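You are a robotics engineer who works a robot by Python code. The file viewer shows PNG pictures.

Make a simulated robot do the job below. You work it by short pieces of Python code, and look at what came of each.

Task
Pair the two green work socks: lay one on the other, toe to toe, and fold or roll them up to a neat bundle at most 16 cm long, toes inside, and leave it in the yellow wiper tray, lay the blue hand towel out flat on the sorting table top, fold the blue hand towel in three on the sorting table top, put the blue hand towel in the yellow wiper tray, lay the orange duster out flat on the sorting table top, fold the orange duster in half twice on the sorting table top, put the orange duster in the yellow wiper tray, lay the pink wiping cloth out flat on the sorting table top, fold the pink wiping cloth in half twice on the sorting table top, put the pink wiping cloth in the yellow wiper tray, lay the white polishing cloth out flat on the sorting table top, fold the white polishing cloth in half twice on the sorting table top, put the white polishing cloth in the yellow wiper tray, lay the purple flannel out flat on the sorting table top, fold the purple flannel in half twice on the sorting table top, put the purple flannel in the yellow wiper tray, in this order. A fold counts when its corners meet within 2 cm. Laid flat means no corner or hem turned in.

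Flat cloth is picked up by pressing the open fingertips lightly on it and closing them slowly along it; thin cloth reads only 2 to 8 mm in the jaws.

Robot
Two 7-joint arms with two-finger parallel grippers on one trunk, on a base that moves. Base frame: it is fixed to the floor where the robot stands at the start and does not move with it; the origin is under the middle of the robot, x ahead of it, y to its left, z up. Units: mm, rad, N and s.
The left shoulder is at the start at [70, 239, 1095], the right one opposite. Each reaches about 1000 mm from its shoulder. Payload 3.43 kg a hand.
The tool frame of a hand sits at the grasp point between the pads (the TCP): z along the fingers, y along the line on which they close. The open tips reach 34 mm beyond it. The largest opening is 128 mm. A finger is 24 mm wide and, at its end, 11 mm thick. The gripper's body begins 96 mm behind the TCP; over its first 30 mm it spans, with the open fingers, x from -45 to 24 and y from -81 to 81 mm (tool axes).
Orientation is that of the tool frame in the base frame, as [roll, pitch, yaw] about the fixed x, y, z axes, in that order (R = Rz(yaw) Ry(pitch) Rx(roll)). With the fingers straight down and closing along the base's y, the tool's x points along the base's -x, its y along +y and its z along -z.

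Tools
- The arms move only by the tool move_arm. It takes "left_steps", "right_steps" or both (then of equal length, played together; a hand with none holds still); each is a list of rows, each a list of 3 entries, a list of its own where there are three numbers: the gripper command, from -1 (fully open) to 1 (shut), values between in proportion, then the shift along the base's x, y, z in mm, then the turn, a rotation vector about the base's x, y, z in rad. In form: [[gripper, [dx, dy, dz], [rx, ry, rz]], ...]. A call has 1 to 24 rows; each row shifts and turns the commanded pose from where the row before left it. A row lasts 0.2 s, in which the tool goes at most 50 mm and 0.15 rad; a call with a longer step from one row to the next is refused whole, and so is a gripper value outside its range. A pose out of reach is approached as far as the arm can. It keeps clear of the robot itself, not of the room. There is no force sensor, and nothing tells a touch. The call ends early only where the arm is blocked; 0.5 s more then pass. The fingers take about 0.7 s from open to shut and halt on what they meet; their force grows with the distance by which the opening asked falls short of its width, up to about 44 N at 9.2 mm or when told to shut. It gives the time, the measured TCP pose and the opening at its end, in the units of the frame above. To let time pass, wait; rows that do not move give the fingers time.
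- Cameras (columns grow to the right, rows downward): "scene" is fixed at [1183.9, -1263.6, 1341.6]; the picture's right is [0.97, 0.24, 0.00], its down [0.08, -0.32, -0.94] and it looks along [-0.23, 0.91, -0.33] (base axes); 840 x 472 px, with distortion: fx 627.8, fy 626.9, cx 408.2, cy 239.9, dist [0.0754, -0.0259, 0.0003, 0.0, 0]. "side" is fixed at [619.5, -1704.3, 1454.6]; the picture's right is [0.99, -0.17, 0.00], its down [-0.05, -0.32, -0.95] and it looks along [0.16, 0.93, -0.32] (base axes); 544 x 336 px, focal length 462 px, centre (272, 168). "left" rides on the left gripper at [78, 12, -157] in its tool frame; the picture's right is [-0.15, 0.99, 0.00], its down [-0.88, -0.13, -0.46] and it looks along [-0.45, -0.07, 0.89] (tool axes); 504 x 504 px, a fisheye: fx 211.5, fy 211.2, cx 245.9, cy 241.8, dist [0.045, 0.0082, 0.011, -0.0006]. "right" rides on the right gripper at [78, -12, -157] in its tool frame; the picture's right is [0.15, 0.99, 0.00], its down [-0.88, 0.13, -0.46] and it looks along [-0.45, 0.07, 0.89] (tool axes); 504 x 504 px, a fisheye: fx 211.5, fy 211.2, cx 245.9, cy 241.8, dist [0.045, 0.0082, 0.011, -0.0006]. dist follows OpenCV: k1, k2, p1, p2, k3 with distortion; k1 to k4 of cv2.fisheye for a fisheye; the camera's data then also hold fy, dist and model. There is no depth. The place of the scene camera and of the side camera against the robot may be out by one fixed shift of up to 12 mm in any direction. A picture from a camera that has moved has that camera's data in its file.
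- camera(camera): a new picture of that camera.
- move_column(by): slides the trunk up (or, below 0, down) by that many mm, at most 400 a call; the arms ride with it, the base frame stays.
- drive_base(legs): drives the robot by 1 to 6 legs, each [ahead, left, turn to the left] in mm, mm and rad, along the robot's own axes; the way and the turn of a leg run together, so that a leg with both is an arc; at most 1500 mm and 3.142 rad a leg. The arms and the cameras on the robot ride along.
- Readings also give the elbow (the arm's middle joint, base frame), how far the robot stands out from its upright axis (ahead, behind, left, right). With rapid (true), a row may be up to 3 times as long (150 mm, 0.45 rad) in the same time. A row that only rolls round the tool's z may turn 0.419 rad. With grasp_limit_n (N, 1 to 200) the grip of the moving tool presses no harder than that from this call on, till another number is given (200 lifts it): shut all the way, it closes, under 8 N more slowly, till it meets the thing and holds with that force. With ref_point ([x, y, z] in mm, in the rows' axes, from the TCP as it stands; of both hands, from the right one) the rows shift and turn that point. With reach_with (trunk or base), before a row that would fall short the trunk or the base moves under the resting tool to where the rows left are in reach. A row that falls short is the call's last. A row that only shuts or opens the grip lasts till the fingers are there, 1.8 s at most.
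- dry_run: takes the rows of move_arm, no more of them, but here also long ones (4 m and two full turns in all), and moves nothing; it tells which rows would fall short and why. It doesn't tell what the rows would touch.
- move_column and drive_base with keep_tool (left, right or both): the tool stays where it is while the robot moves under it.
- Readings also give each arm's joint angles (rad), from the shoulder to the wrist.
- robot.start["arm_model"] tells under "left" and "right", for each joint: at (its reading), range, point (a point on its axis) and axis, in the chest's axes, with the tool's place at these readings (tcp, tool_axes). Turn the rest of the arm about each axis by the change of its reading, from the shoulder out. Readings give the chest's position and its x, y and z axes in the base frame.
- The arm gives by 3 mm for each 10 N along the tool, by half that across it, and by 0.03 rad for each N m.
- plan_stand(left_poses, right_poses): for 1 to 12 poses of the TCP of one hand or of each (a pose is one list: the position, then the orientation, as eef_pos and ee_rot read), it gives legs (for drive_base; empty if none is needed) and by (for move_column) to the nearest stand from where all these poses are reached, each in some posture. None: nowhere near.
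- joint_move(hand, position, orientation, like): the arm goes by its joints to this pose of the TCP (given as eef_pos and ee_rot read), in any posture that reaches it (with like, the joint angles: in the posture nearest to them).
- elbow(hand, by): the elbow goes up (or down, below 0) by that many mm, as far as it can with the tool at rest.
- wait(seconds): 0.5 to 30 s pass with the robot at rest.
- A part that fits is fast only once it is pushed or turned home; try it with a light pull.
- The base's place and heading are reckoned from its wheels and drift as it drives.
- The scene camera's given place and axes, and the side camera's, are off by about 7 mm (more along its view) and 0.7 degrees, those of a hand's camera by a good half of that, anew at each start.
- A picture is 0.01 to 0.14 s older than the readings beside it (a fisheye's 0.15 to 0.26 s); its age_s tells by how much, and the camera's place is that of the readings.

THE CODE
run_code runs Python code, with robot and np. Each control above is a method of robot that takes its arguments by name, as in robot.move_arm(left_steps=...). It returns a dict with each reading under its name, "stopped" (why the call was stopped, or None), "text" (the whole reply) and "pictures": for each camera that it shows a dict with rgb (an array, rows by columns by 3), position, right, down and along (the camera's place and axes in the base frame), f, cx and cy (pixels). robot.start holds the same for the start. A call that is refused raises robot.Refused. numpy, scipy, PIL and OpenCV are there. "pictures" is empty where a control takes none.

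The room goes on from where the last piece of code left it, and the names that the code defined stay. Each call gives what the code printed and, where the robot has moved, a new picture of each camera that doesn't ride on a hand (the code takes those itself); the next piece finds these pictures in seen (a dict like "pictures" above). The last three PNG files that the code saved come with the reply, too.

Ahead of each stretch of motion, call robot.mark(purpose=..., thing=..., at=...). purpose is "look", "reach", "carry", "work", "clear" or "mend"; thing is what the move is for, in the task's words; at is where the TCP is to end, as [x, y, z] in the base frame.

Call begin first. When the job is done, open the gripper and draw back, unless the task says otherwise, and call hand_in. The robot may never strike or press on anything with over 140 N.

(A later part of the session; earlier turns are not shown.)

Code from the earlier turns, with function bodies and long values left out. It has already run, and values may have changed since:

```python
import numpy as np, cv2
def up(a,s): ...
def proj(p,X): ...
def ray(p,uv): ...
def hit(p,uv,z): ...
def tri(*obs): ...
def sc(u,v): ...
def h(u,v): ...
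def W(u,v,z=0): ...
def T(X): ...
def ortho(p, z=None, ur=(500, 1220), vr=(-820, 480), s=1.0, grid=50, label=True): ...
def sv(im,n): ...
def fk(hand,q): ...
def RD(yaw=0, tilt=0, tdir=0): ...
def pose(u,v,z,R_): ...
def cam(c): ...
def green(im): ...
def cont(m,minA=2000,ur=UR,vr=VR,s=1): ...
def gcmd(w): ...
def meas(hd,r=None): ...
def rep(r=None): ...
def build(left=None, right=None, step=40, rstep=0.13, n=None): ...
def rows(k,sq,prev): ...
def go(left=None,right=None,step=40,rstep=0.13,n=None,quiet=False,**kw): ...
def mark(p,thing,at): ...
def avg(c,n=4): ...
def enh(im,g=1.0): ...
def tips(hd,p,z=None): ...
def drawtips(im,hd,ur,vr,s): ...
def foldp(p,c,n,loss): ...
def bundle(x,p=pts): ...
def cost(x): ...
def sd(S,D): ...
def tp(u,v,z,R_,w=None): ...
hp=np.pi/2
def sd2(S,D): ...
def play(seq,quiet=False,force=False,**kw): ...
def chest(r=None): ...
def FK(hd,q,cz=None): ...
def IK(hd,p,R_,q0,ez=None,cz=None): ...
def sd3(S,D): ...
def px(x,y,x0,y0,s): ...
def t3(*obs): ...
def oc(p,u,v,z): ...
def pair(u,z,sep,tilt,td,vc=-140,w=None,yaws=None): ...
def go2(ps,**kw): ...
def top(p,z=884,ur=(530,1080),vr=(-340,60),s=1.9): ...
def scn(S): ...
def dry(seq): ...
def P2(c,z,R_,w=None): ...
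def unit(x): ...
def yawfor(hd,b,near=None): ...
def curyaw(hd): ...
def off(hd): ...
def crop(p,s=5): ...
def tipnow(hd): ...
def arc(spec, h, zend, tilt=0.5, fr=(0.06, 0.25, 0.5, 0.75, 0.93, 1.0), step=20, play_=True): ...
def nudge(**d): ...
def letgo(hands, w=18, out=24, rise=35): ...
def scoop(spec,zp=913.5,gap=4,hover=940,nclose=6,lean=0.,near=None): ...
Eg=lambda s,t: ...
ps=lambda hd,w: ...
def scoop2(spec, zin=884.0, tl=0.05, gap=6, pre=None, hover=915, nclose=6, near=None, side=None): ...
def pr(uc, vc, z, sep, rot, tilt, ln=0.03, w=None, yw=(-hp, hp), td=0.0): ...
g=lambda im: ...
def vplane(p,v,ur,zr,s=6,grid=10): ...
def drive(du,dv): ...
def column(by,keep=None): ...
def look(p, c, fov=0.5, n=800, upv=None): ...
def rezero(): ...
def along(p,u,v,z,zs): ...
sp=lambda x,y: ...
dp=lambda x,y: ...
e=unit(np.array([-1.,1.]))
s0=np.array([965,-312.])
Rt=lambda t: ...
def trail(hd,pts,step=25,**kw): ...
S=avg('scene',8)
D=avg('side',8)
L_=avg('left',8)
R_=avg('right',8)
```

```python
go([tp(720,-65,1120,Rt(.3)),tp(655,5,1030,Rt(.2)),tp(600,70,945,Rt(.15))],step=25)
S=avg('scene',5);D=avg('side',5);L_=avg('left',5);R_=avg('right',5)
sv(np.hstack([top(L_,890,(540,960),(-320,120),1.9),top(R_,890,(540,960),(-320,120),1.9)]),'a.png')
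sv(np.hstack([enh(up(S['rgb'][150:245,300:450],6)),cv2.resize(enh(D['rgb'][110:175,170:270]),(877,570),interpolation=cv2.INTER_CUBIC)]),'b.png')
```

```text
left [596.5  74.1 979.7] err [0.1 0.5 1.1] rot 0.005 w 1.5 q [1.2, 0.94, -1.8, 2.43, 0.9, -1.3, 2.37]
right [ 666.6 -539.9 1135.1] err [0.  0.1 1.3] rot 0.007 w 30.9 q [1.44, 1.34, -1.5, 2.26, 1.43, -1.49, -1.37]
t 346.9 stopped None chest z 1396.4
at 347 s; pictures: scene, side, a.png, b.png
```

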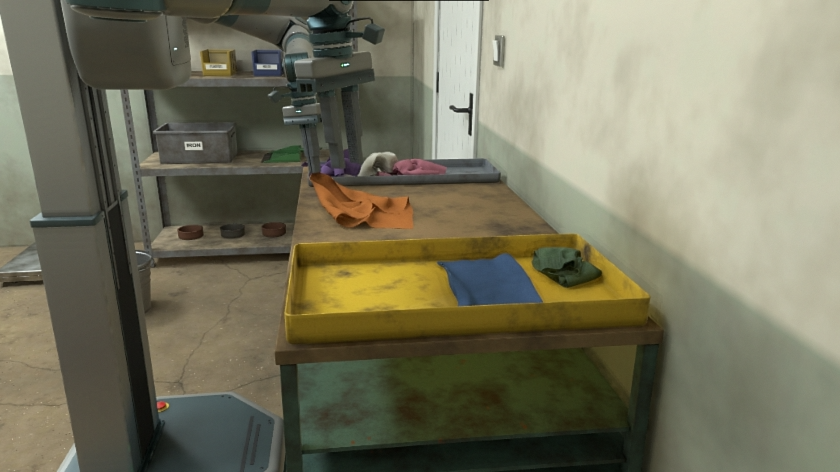

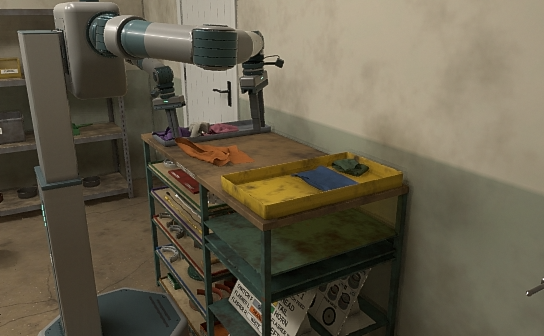

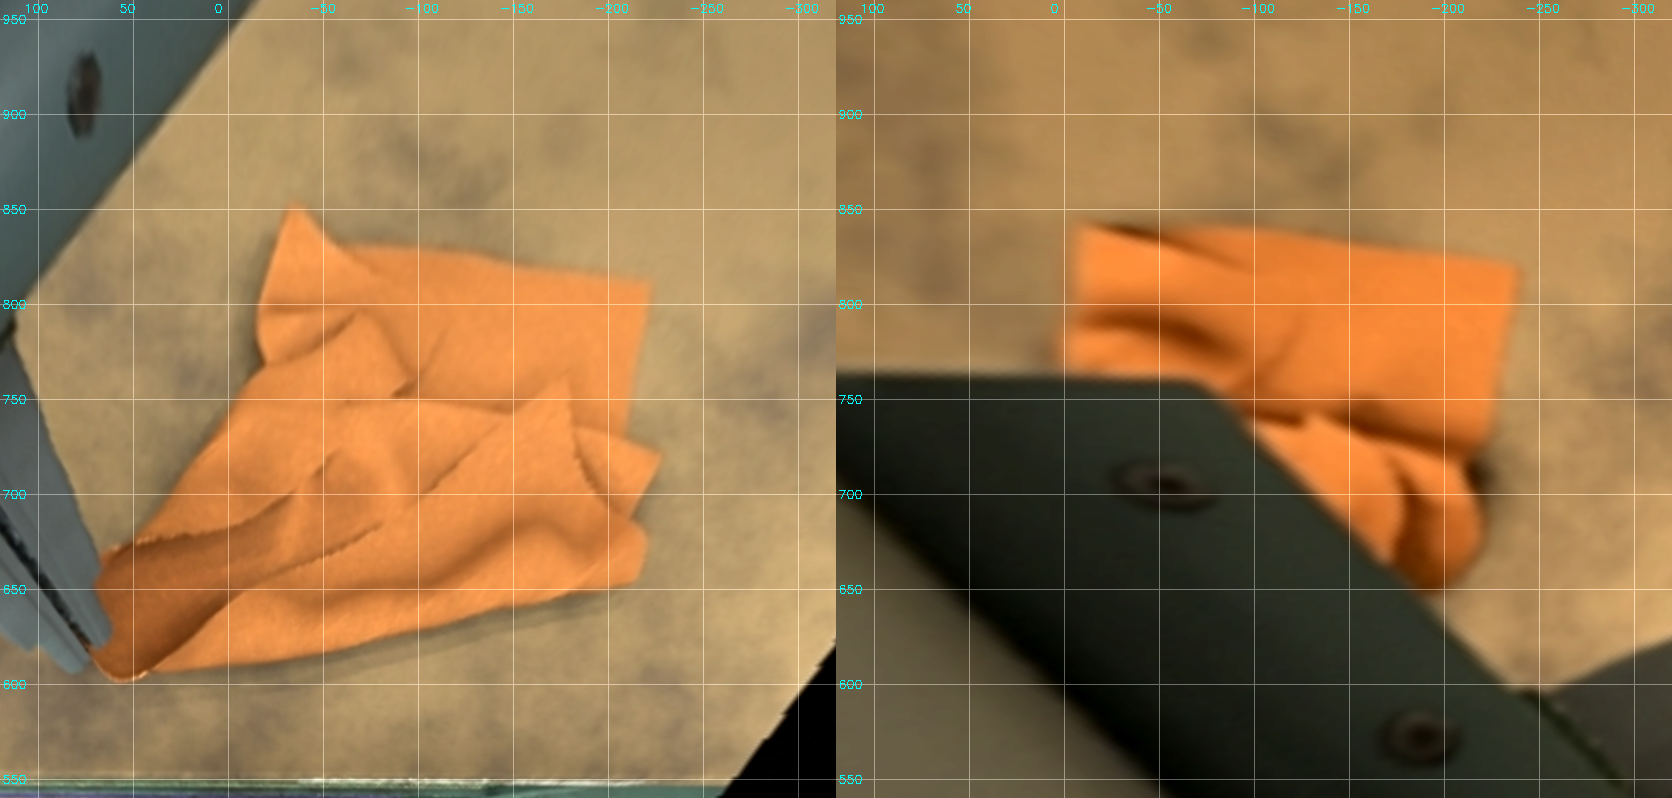

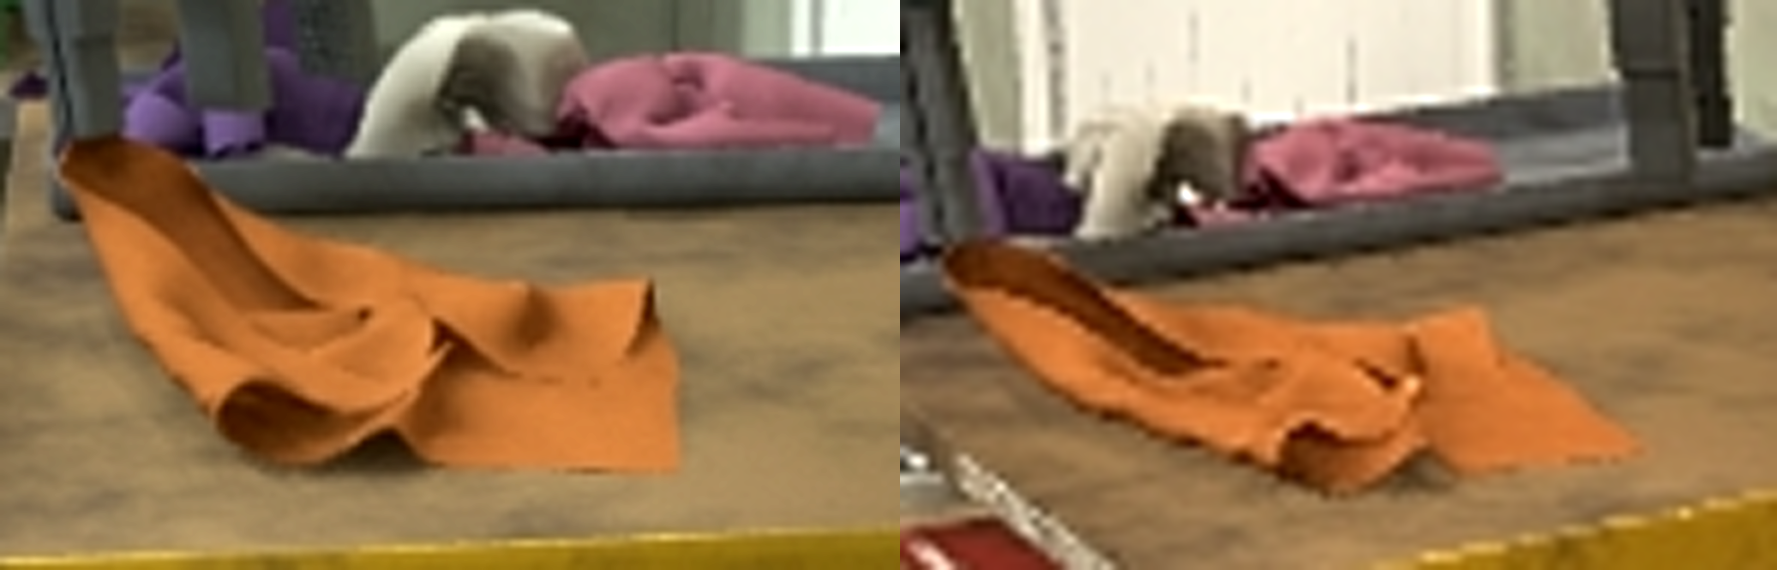

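```python
sp=lambda x,y:(S,np.array(px(x,y,300,150,6))); dp=lambda x,y:(D,np.array(px(x-900,y,170,110,8.77)))
print('corner',t3(oc(L_,761,-177,890),sp(447,345)),t3(oc(L_,761,-177,890),dp(1420,382)))
print('ridge end',t3(oc(L_,720,-227,890),sp(392,430)))
print('far corner',t3(oc(L_,812,-224,890),sp(680,472)),t3(oc(L_,812,-224,890),oc(R_,820,-241,890)))
print('other',t3(oc(L_,793,-67,890),sp(420,298)))
mark('reach','orange duster',(735,-150,940))
go(right=[tp(735,-300,1050,RD(1.4,.1,1.5),36),tp(745,-175,985,RD(.9,.1,2.4),40)],step=40)
R_=avg('right',6)
sv(np.hstack([top(R_,905,(660,840),(-250,-70),4.5),top(L_,905,(660,840),(-250,-70),4.5)]),'a.png'); print(T(R_['position']),T(L_['position']))
```

```text
corner (array([ 746.8, -161.2,  909.1]), [3.5, 3.5]) (array([ 746.3, -163.7,  904.5]), [0.1, 0.1])
ridge end (array([ 720.3, -223.4,  894.7]), [3.3, 3.3])
far corner (array([ 831., -239.,  878.]), [2.8, 2.8]) (array([ 822.4, -233.4,  881.3]), [0.1, 0.1])
other (array([753.5, -55.9, 910. ]), [11.3, 11.3])
left [596.1  75.3 980.1] err [-0.3  1.7  1.5] rot 0.005 w 1.5 q [1.19, 0.94, -1.81, 2.43, 0.89, -1.3, 2.37]
right [ 747.4 -177.5 1021.9] err [-0.1 -0.2  3.1] rot 0.005 w 39.9 q [1.25, 0.41, -1.52, 1.8, 1.35, -1.51, 0.48]
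t 350.2 stopped None chest z 1396.7
[ 717.39291504 -257.93779376 1176.5       ] [ 516.51669452   44.89236331 1134.1       ]
at 350 s; pictures: scene, side, a.png
```

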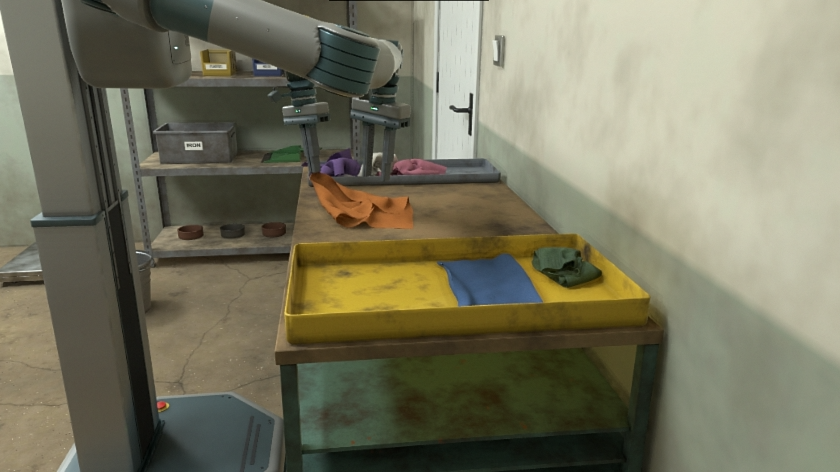

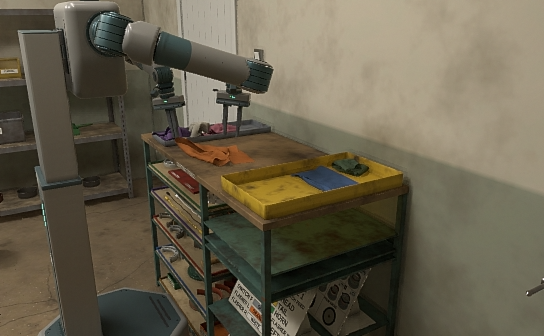

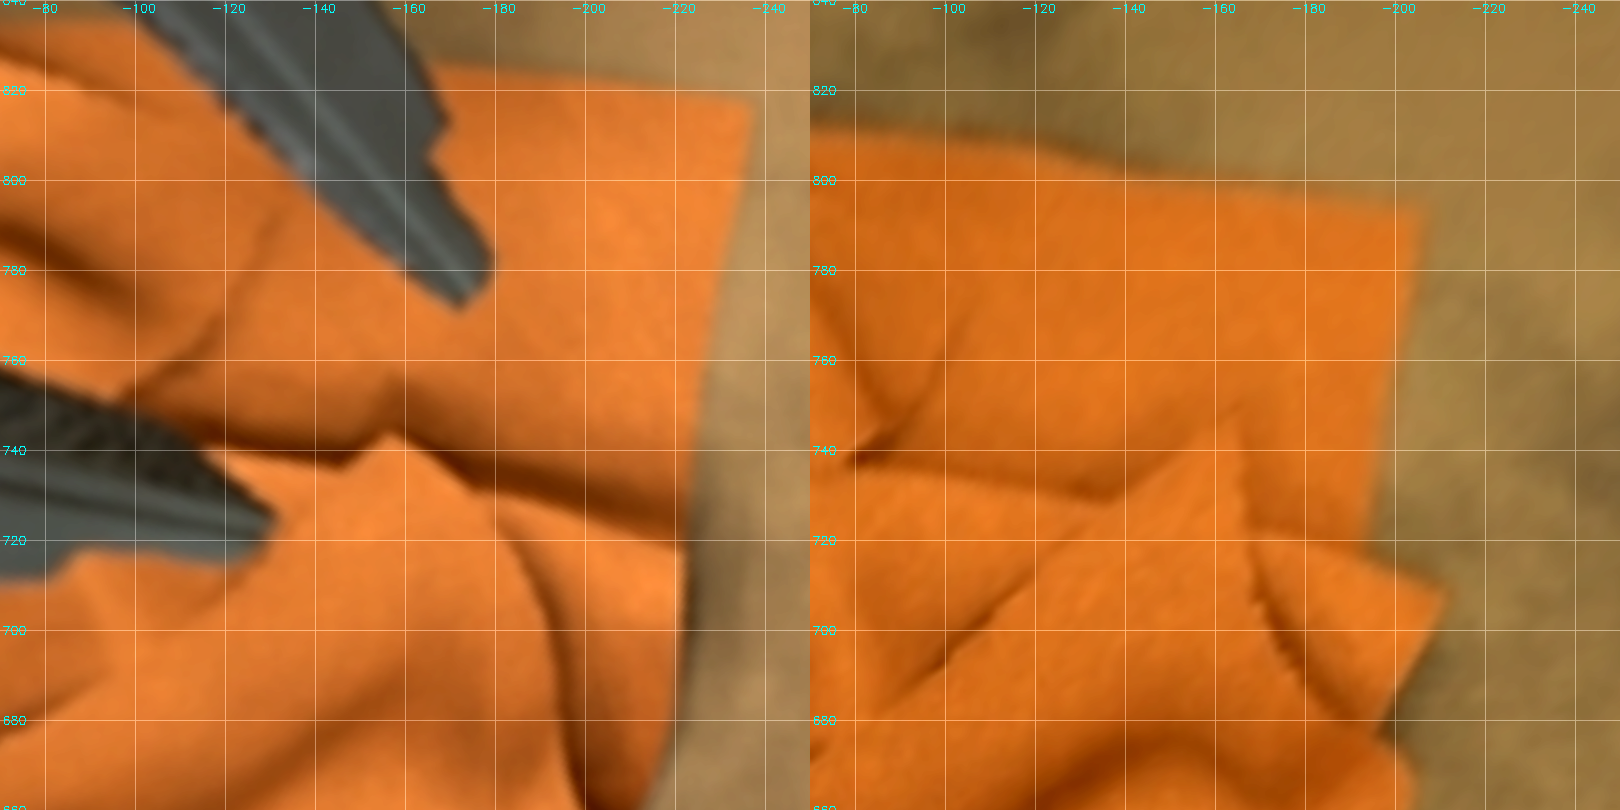

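```python
zo=-2.0
Rg=RD(hp-.05,0,0)
go(right=[tp(738,-161,935,Rg,38),tp(738,-161,897.5+zo,Rg)],step=[25,12]); a=crop(cam('right'))
go(right=[tp(727,-161,896.5+zo,Rg,14),tp(723,-161,894+zo,Rg,0)],n=[3,3])
S=avg('scene',3)
sv(np.hstack([a,crop(cam('right'))]),'a.png'); sv(enh(up(S['rgb'][180:240,320:420],9)),'b.png')
```

```text
left [596.2  75.8 979.8] err [-0.2  2.2  1.2] rot 0.005 w 1.5 q [1.19, 0.94, -1.81, 2.43, 0.89, -1.3, 2.37]
right [ 735.7 -161.3  930.6] err [-2.3 -0.3  1.1] rot 0.004 w 38.4 q [1.19, 0.32, -1.69, 1.73, 1.17, -1.4, -0.06]
t 352.5 stopped None chest z 1396.8
left [596.2  75.7 979.8] err [-0.2  2.1  1.2] rot 0.005 w 1.5 q [1.19, 0.94, -1.81, 2.43, 0.89, -1.3, 2.37]
right [ 721.4 -161.9  929.3] err [-1.6 -0.9  3.3] rot 0.005 w 2.0 q [1.18, 0.33, -1.7, 1.76, 1.15, -1.41, -0.03]
t 354.0 stopped None chest z 1396.8
at 354 s; pictures: scene, side, a.png, b.png
```

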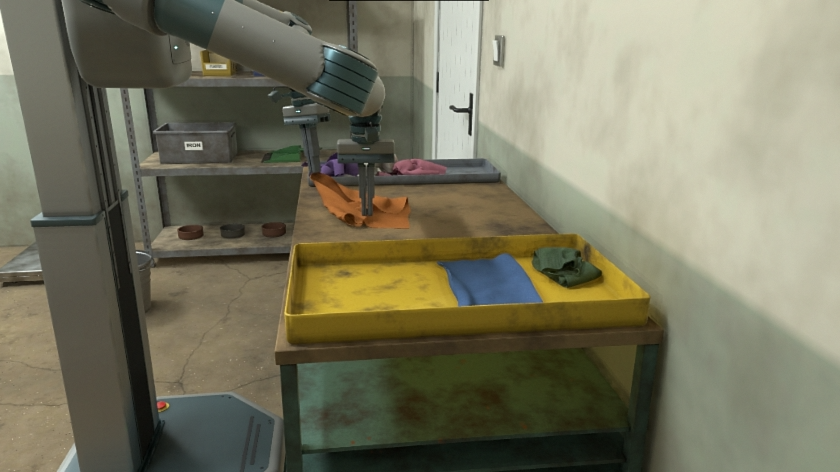

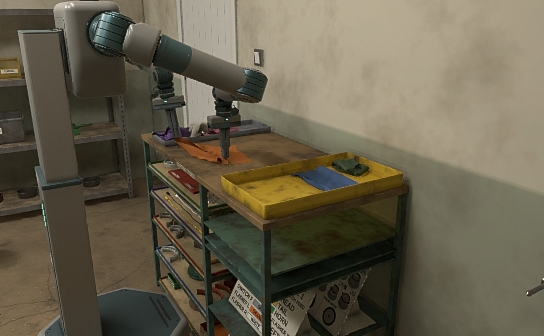

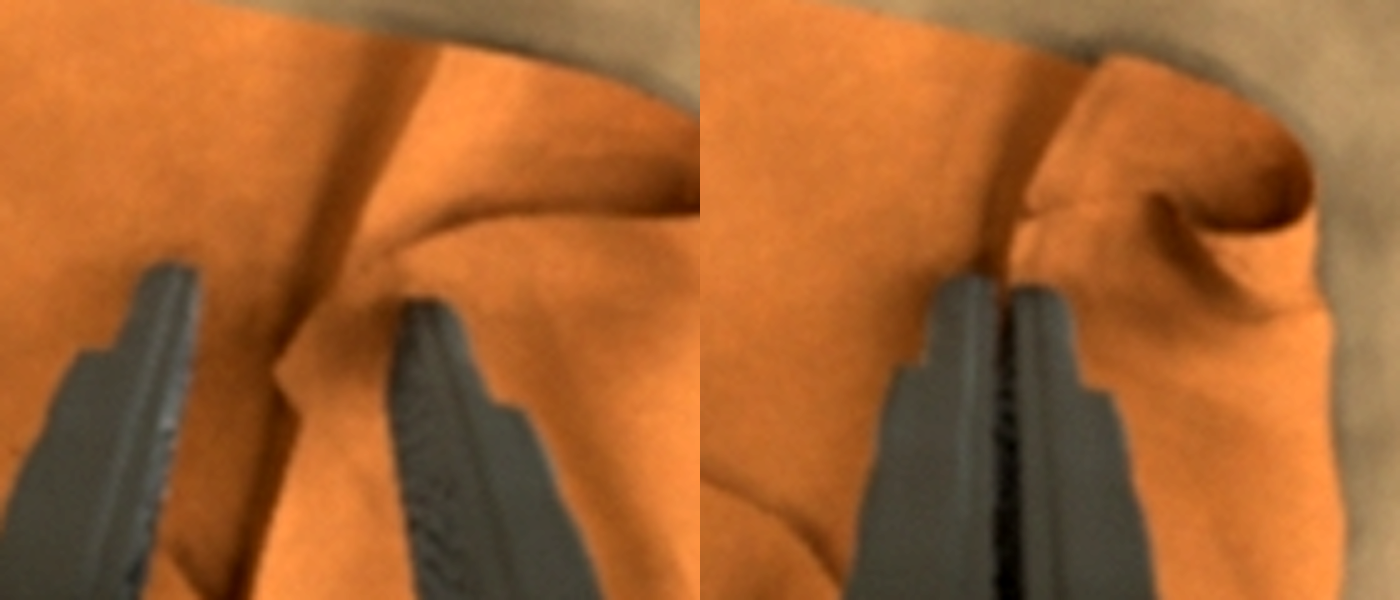

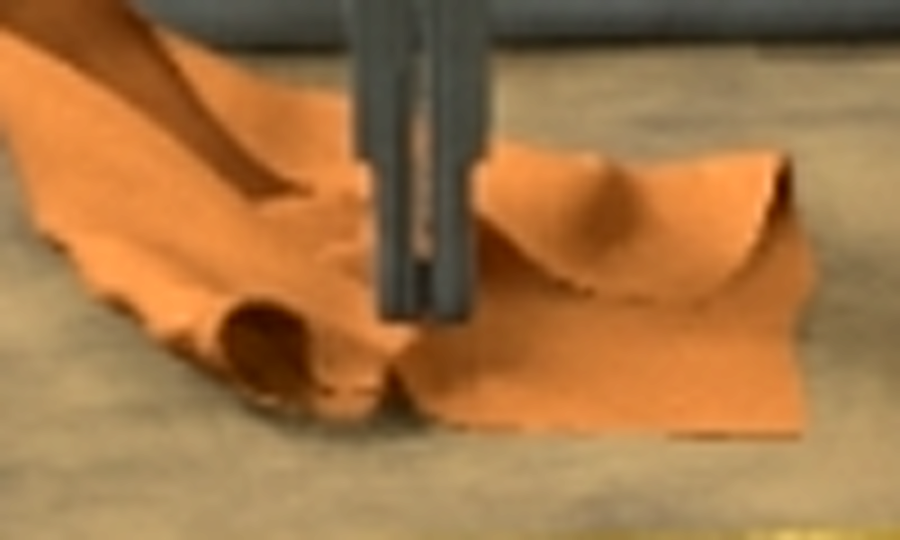

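```python
mark('work','orange duster',(760,-120,1130))
go([tp(630,70,975,RD(.785,.1,-.785)),tp(700,55,1060,RD(.6,.1,-.785))],[tp(712,-175,955,RD(1.8,0,0)),tp(712,-215,1060,RD(2.2,.1,.785))],step=20)
S=avg('scene',3);D=avg('side',3)
sv(np.hstack([up(cam('left')['rgb'][60:330,110:380],3),up(cam('right')['rgb'][60:330,110:380],3)]),'a.png')
sv(np.hstack([enh(up(S['rgb'][110:245,300:450],6)),cv2.resize(enh(D['rgb'][85:175,180:280]),(900,810),interpolation=cv2.INTER_CUBIC)]),'b.png')
```

```text
left [ 697.3   58.3 1093.9] err [-0.3  0.9  0.1] rot 0.003 w 1.5 q [1.49, 0.85, -1.67, 2.24, 1.36, -1.4, 2.01]
right [ 708.4 -218.2 1097.2] err [-1.2 -0.8  3.4] rot 0.002 w 2.0 q [1.45, 0.54, -1.62, 2.13, 1.35, -1.46, -0.6]
t 356.8 stopped None chest z 1395.6
at 357 s; pictures: scene, side, a.png, b.png
```

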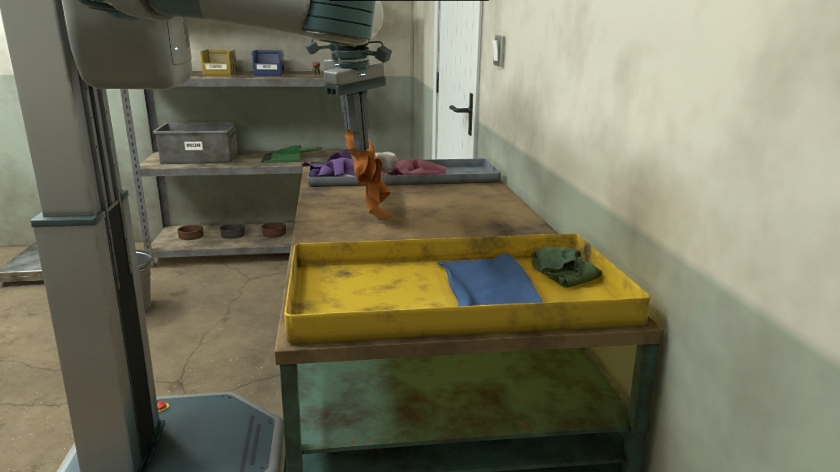

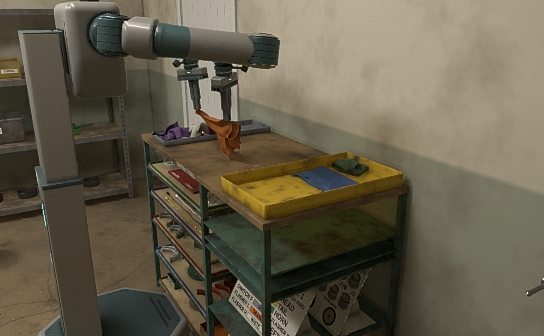

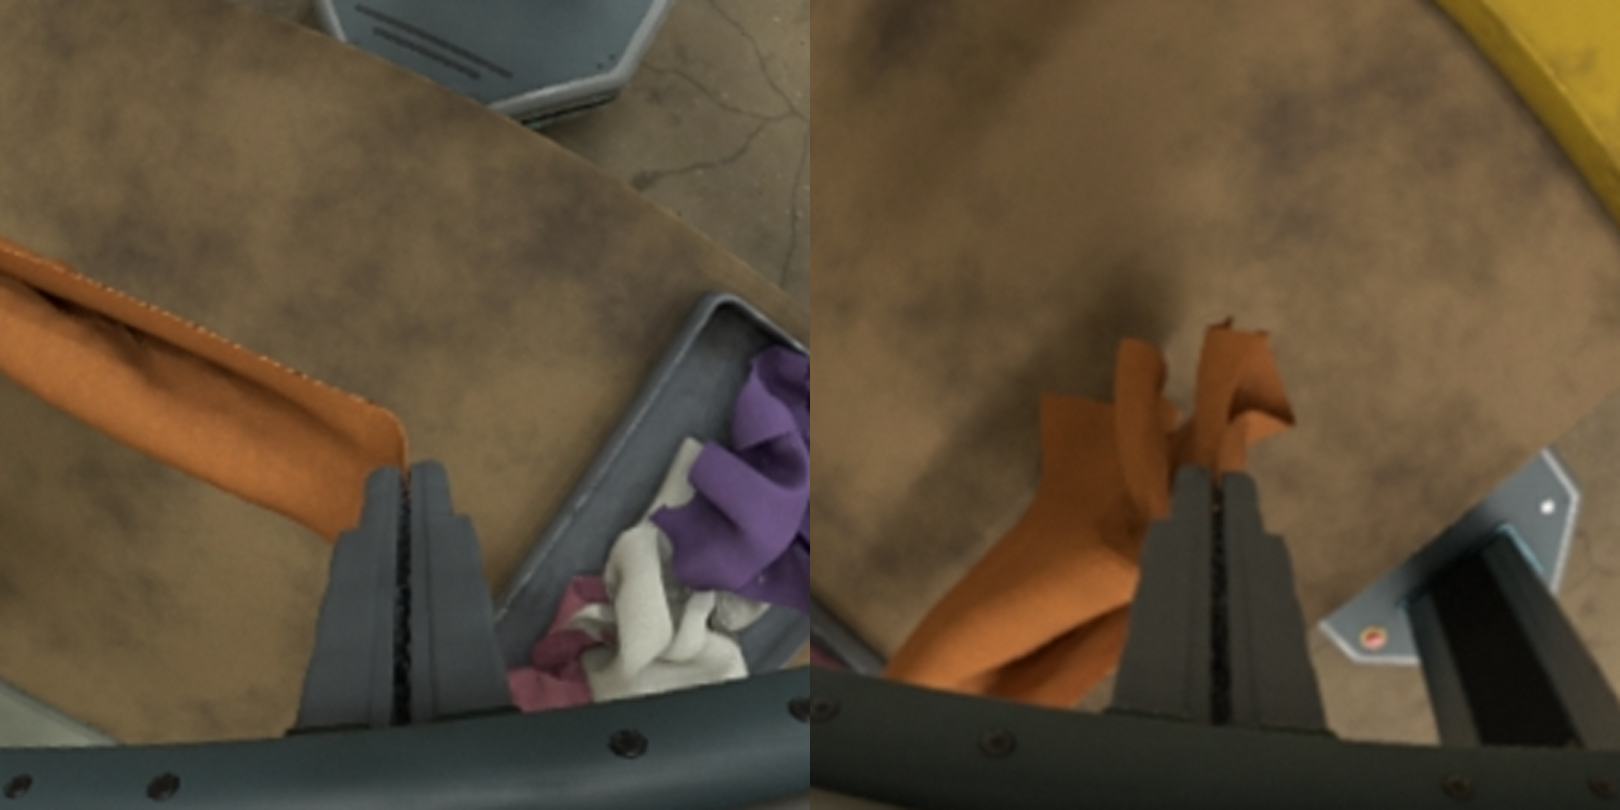

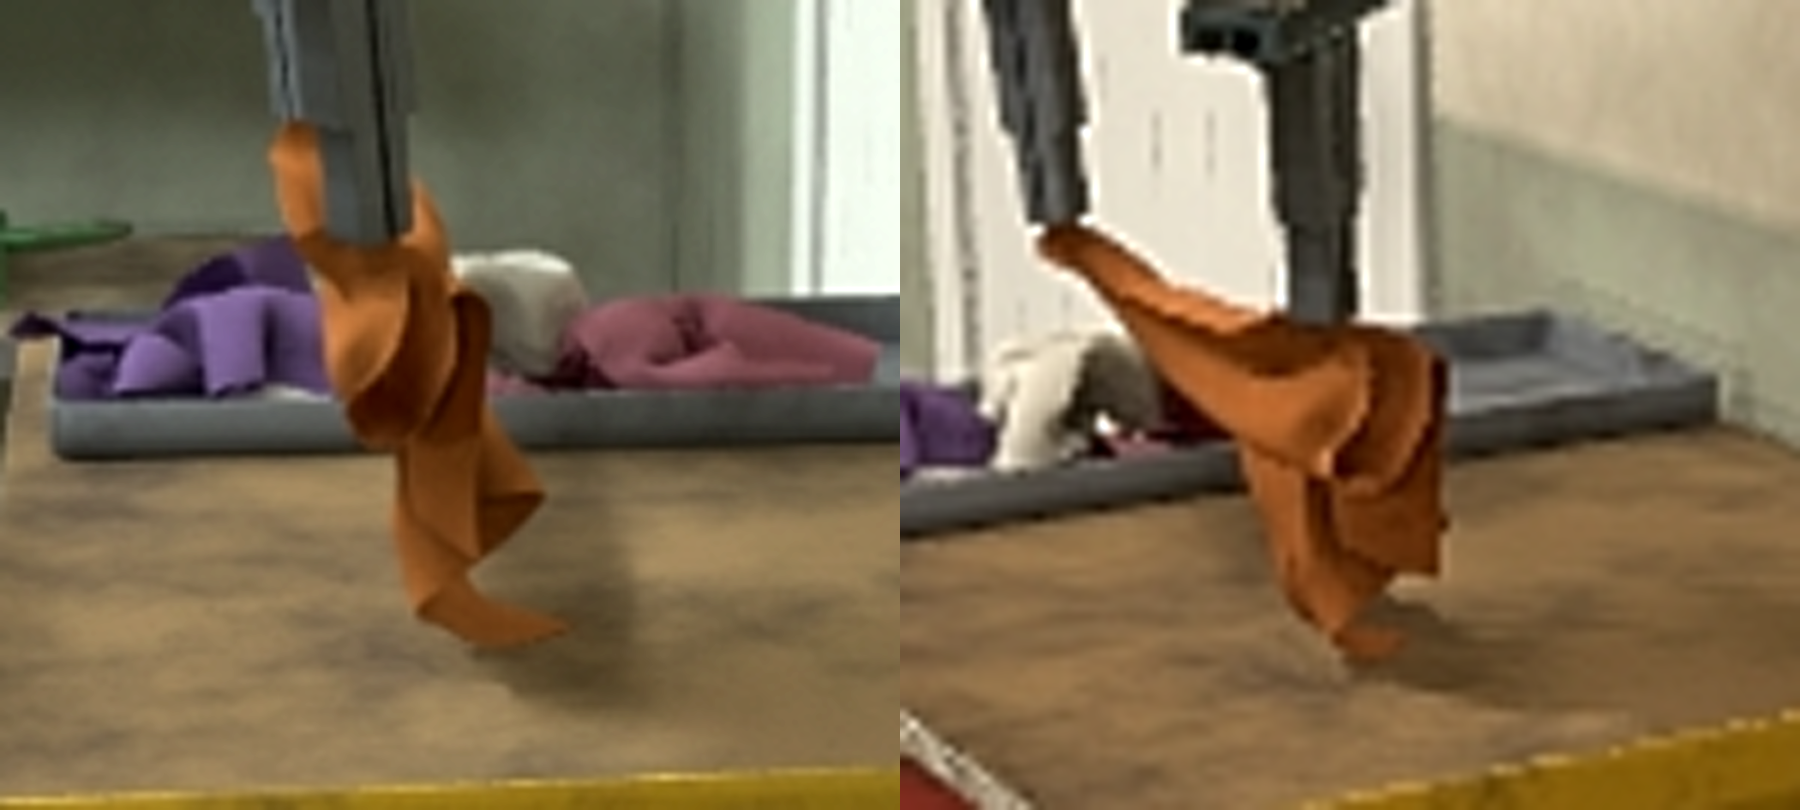

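```python
mark('mend','orange duster',(790,-157,1079))
go([tp(740,30,1200,RD(.45,.12,0)),tp(780,-20,1300,RD(.3,.2,0)),tp(795,-45,1338,RD(.25,.25,0))],
   [tp(735,-215,1090,RD(1.9,.45,hp)),tp(775,-170,1075,RD(1.65,.95,hp)),tp(792,-125,1070,RD(hp,1.25,hp))],step=30,rstep=.145)
go(right=[(None,None,36)],n=[3],quiet=True); robot.wait(seconds=.8)
S=avg('scene',3);D=avg('side',3);R_=avg('right',3);L_=avg('left',3)
sv(np.hstack([up(L_['rgb'][60:330,110:380],3),up(R_['rgb'][60:330,110:380],3)]),'a.png')
sv(np.hstack([enh(up(S['rgb'][20:235,320:470],4)),cv2.resize(enh(D['rgb'][45:175,190:290]),(662,860),interpolation=cv2.INTER_CUBIC)]),'b.png')
```

```text
left [ 787.   -44.8 1372.6] err [0.4 0.2 1.7] rot 0.003 w 1.5 q [1.94, 0.5, -1.47, 1.88, 1.71, -1.69, 1.64]
right [ 790.5 -159.2 1082. ] err [-1.5 -1.9  1.3] rot 0.006 w 2.0 q [0.85, 0.68, -1.13, 1.7, 2.1, -0.74, -1.19]
t 360.7 stopped None chest z 1395.3
at 363 s; pictures: scene, side, a.png, b.png
```

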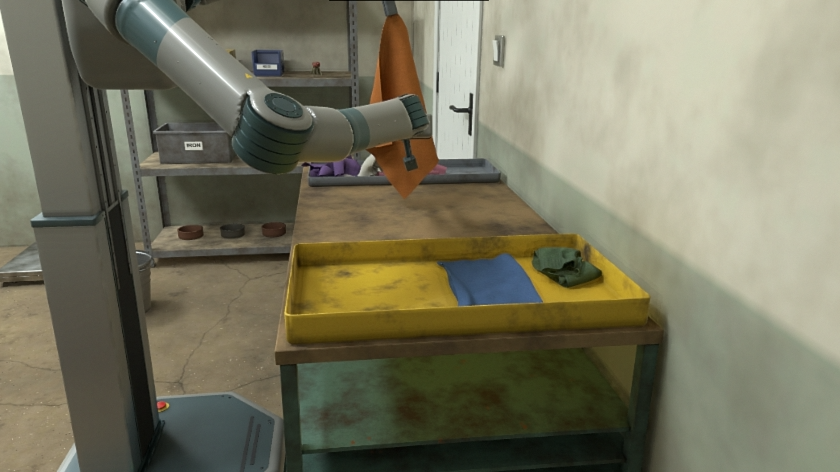

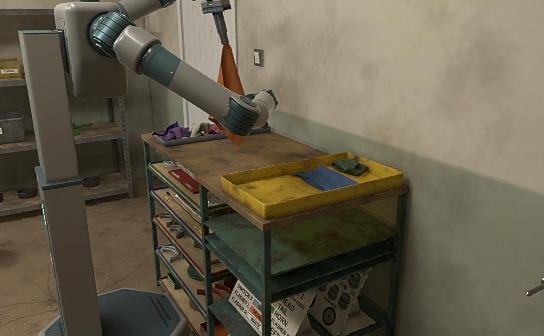

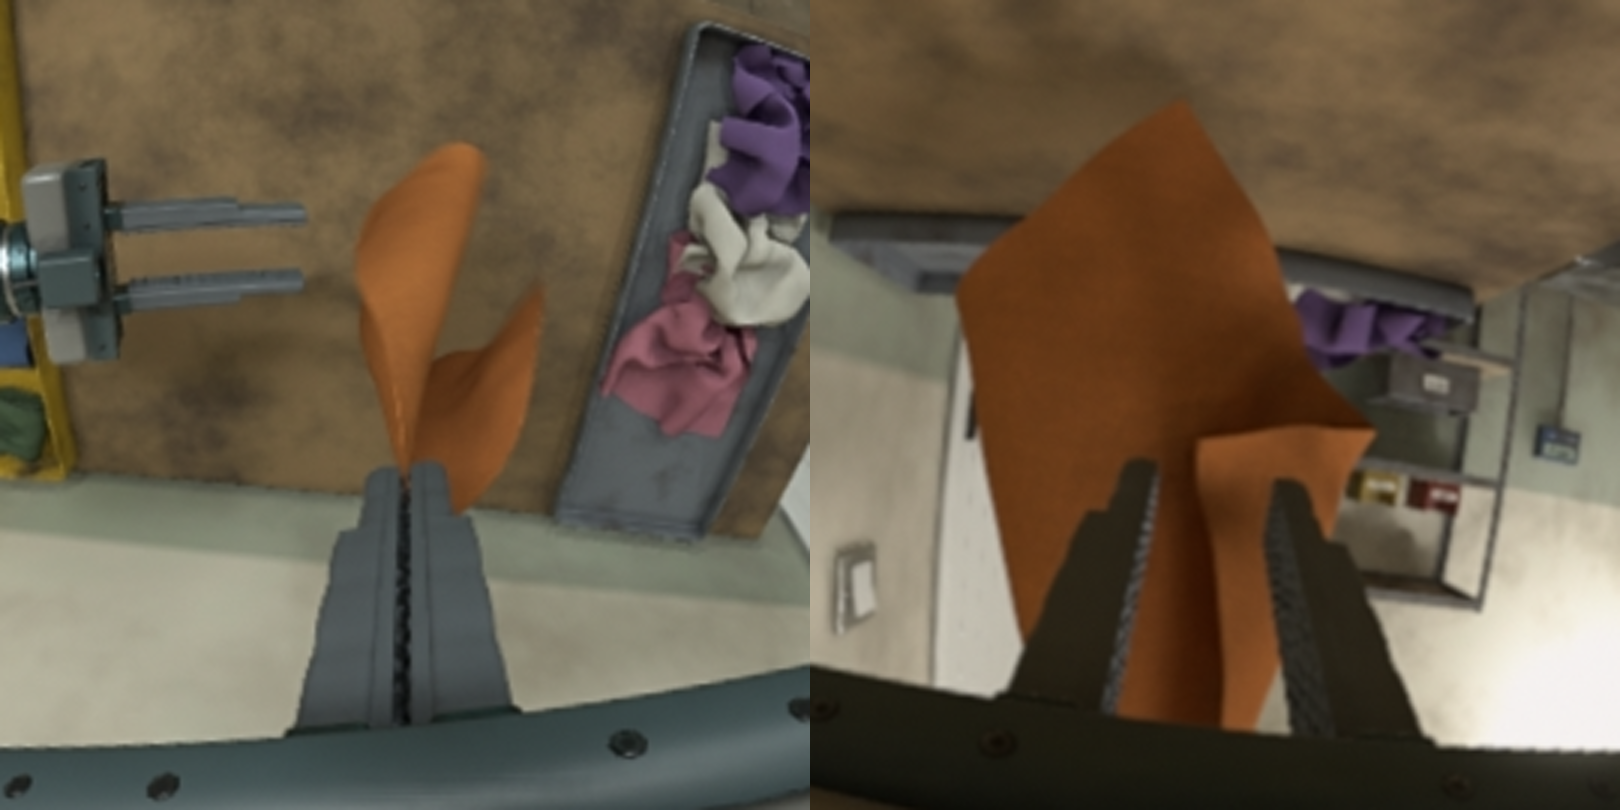

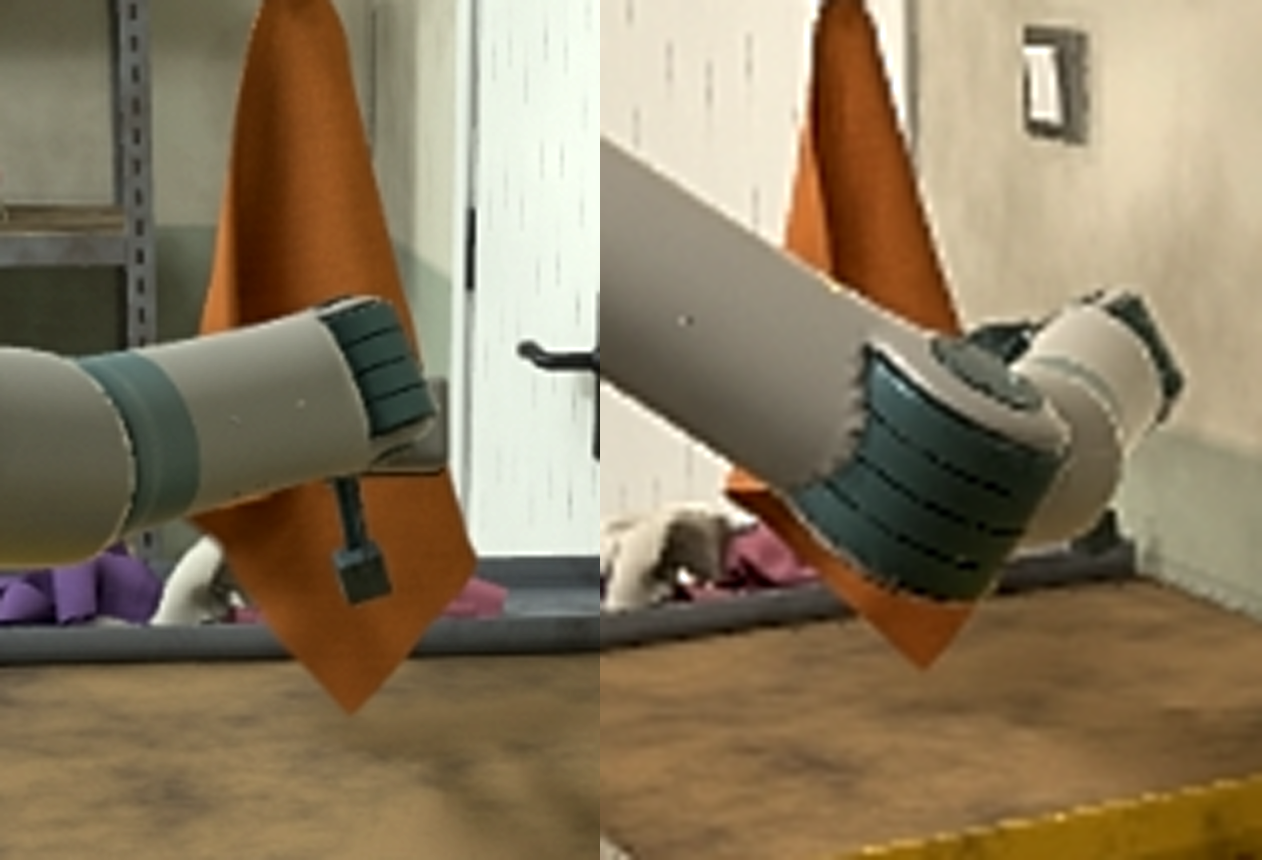

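```python
S=avg('scene',3);D=avg('side',3);R_=avg('right',5);L_=avg('left',5)
lp=lambda x,y:(L_,np.array(px(x,y,110,60,3))); rp=lambda x,y:(R_,np.array(px(x-810,y,110,60,3)))
for y in (260,280,300): print(y,t3(lp(357,y),rp(1198,438)))
print('fold',t3(lp(462,143),rp(1376,431)))
print('hem2 mid',t3(lp(395,185),rp(1290,427)))
print('far fold',t3((S,np.array(px(476,560,320,20,4))),rp(957,290)))
print('bottom',t3((S,np.array(px(350,715,320,20,4))),rp(1183,101)))
sv(top(L_,1065,(660,900),(-170,70),3.5),'a.png')
```

```text
260 (array([ 800.6,  -88.6, 1055.2]), [1.9, 1.9])
280 (array([ 807.5,  -87.4, 1057.5]), [9.1, 9.1])
300 (array([ 814.2,  -86.1, 1060.1]), [16.3, 16.3])
fold (array([ 713.1,  -24.9, 1037.6]), [1.4, 1.4])
hem2 mid (array([ 754.7,  -66. , 1043.3]), [6.3, 6.3])
far fold (array([929.5, -22.2, 992.3]), [0.2, 0.2])
bottom (array([833.2, -71.4, 905.9]), [7.6, 7.6])
at 368 s; pictures: a.png
```

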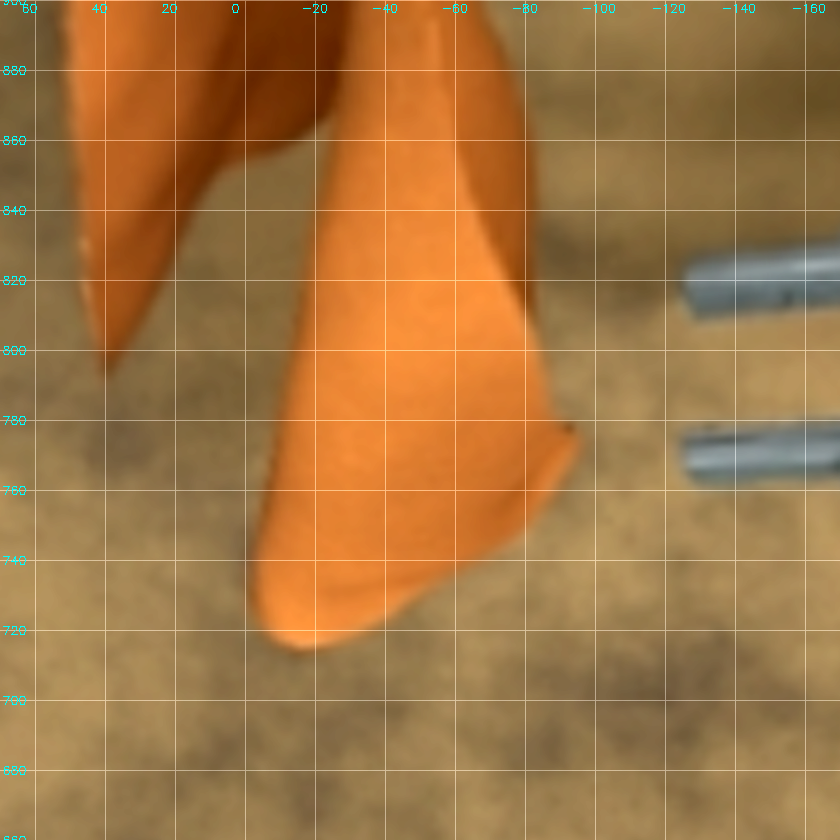

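```python
def sway(c,n=3):
    a=cam(c)['rgb'].astype(float); robot.wait(seconds=.5); b=cam(c)['rgb'].astype(float)
    d=cv2.GaussianBlur(np.abs(a-b).sum(2),(0,0),1.5); return int((d>45).sum())
for i in range(4):
    s_=sway('left'); print(s_)
    if s_<30: break
R_=avg('right',3);L_=avg('left',3)
sv(np.hstack([up(L_['rgb'][60:330,110:380],3),up(R_['rgb'][60:330,110:380],3)]),'a.png')
sv(top(L_,1060,(660,900),(-170,70),3.5),'b.png')
```

```text
5
at 369 s; pictures: scene, side, a.png, b.png
```

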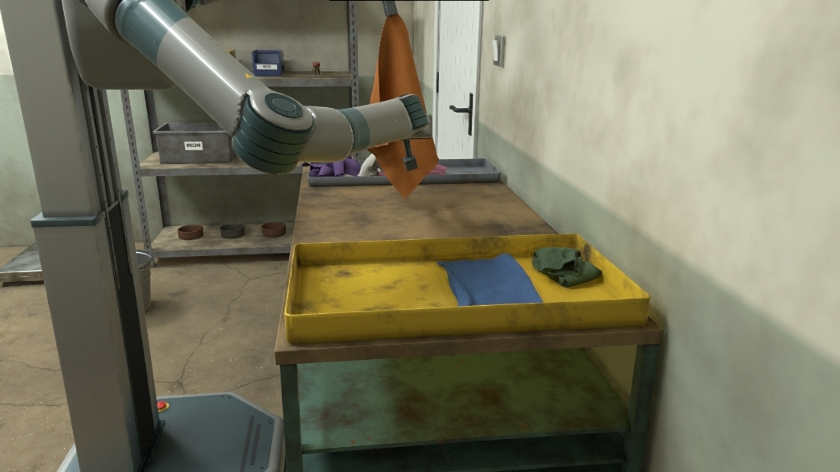

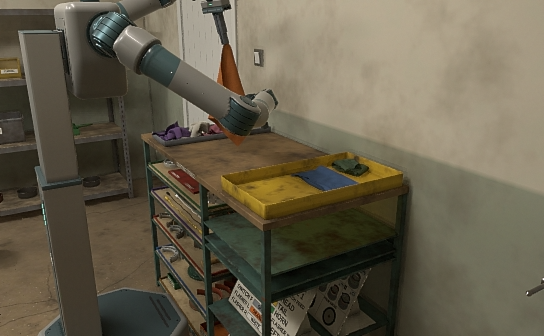

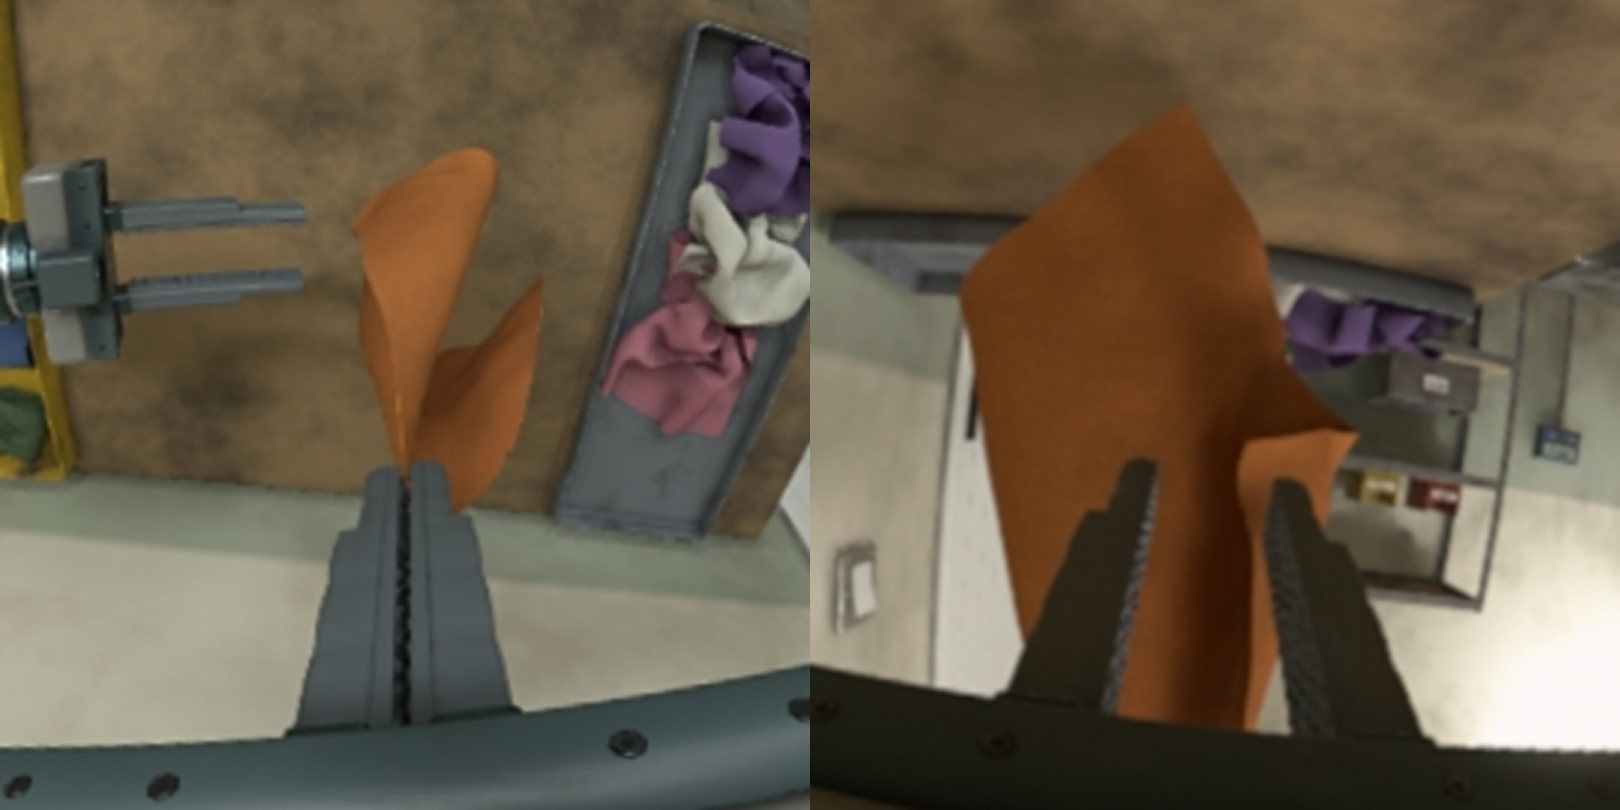

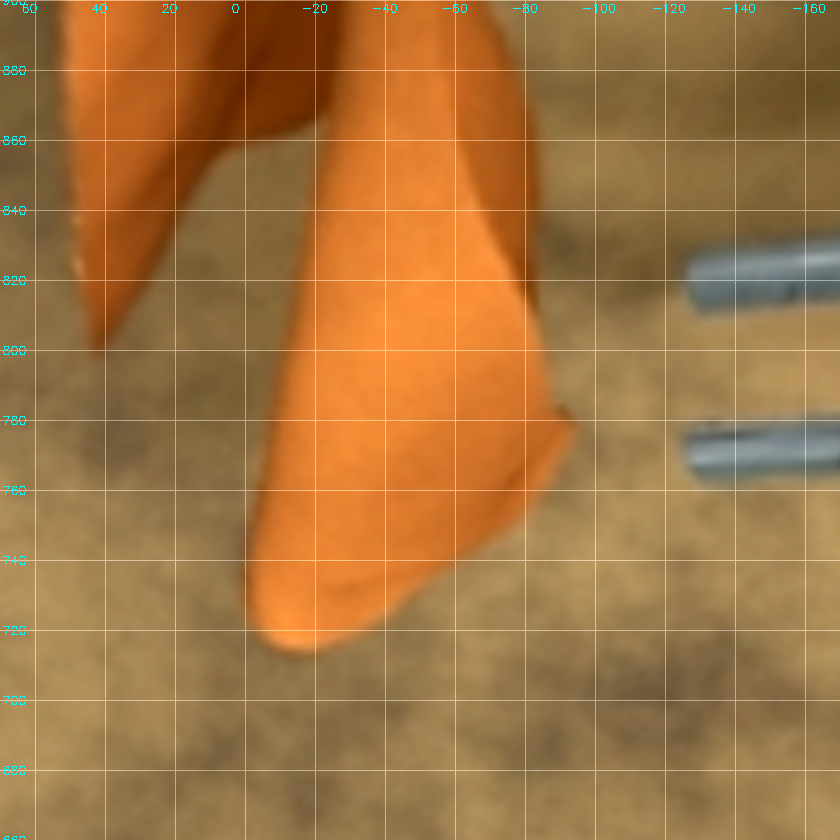

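```python
lp=lambda x,y:(L_,np.array(px(x,y,110,60,3))); rp=lambda x,y:(R_,np.array(px(x-810,y,110,60,3)))
print(t3(lp(354,228),rp(1246,437)))
mark('reach','orange duster',(777,-100,1071))
td=2.05; Rg=RD(td,1.25,td); d_=np.array([np.cos(td),np.sin(td)]); g=np.array([764,-72.])
go(right=[P2(g-d_*45,1072,Rg,44),P2(g,1059,Rg)],step=[20,12])
a=[up(cam(c_)['rgb'][60:330,110:380],2.4) for c_ in('left','right')]
sv(np.hstack(a),'a.png')
```

```text
(array([ 780.6,  -92.5, 1051.8]), [0.4, 0.4])
left [ 786.7  -44.1 1372.8] err [0.1 0.9 1.9] rot 0.003 w 1.5 q [1.94, 0.5, -1.47, 1.88, 1.71, -1.69, 1.65]
right [ 776.6 -100.9 1072. ] err [-2.3 -0.3  2.3] rot 0.006 w 44.1 q [0.96, 0.4, -1.16, 1.31, 2.24, -1.26, -1.48]
t 371.5 stopped None chest z 1395.9
at 372 s; pictures: scene, side, a.png
```

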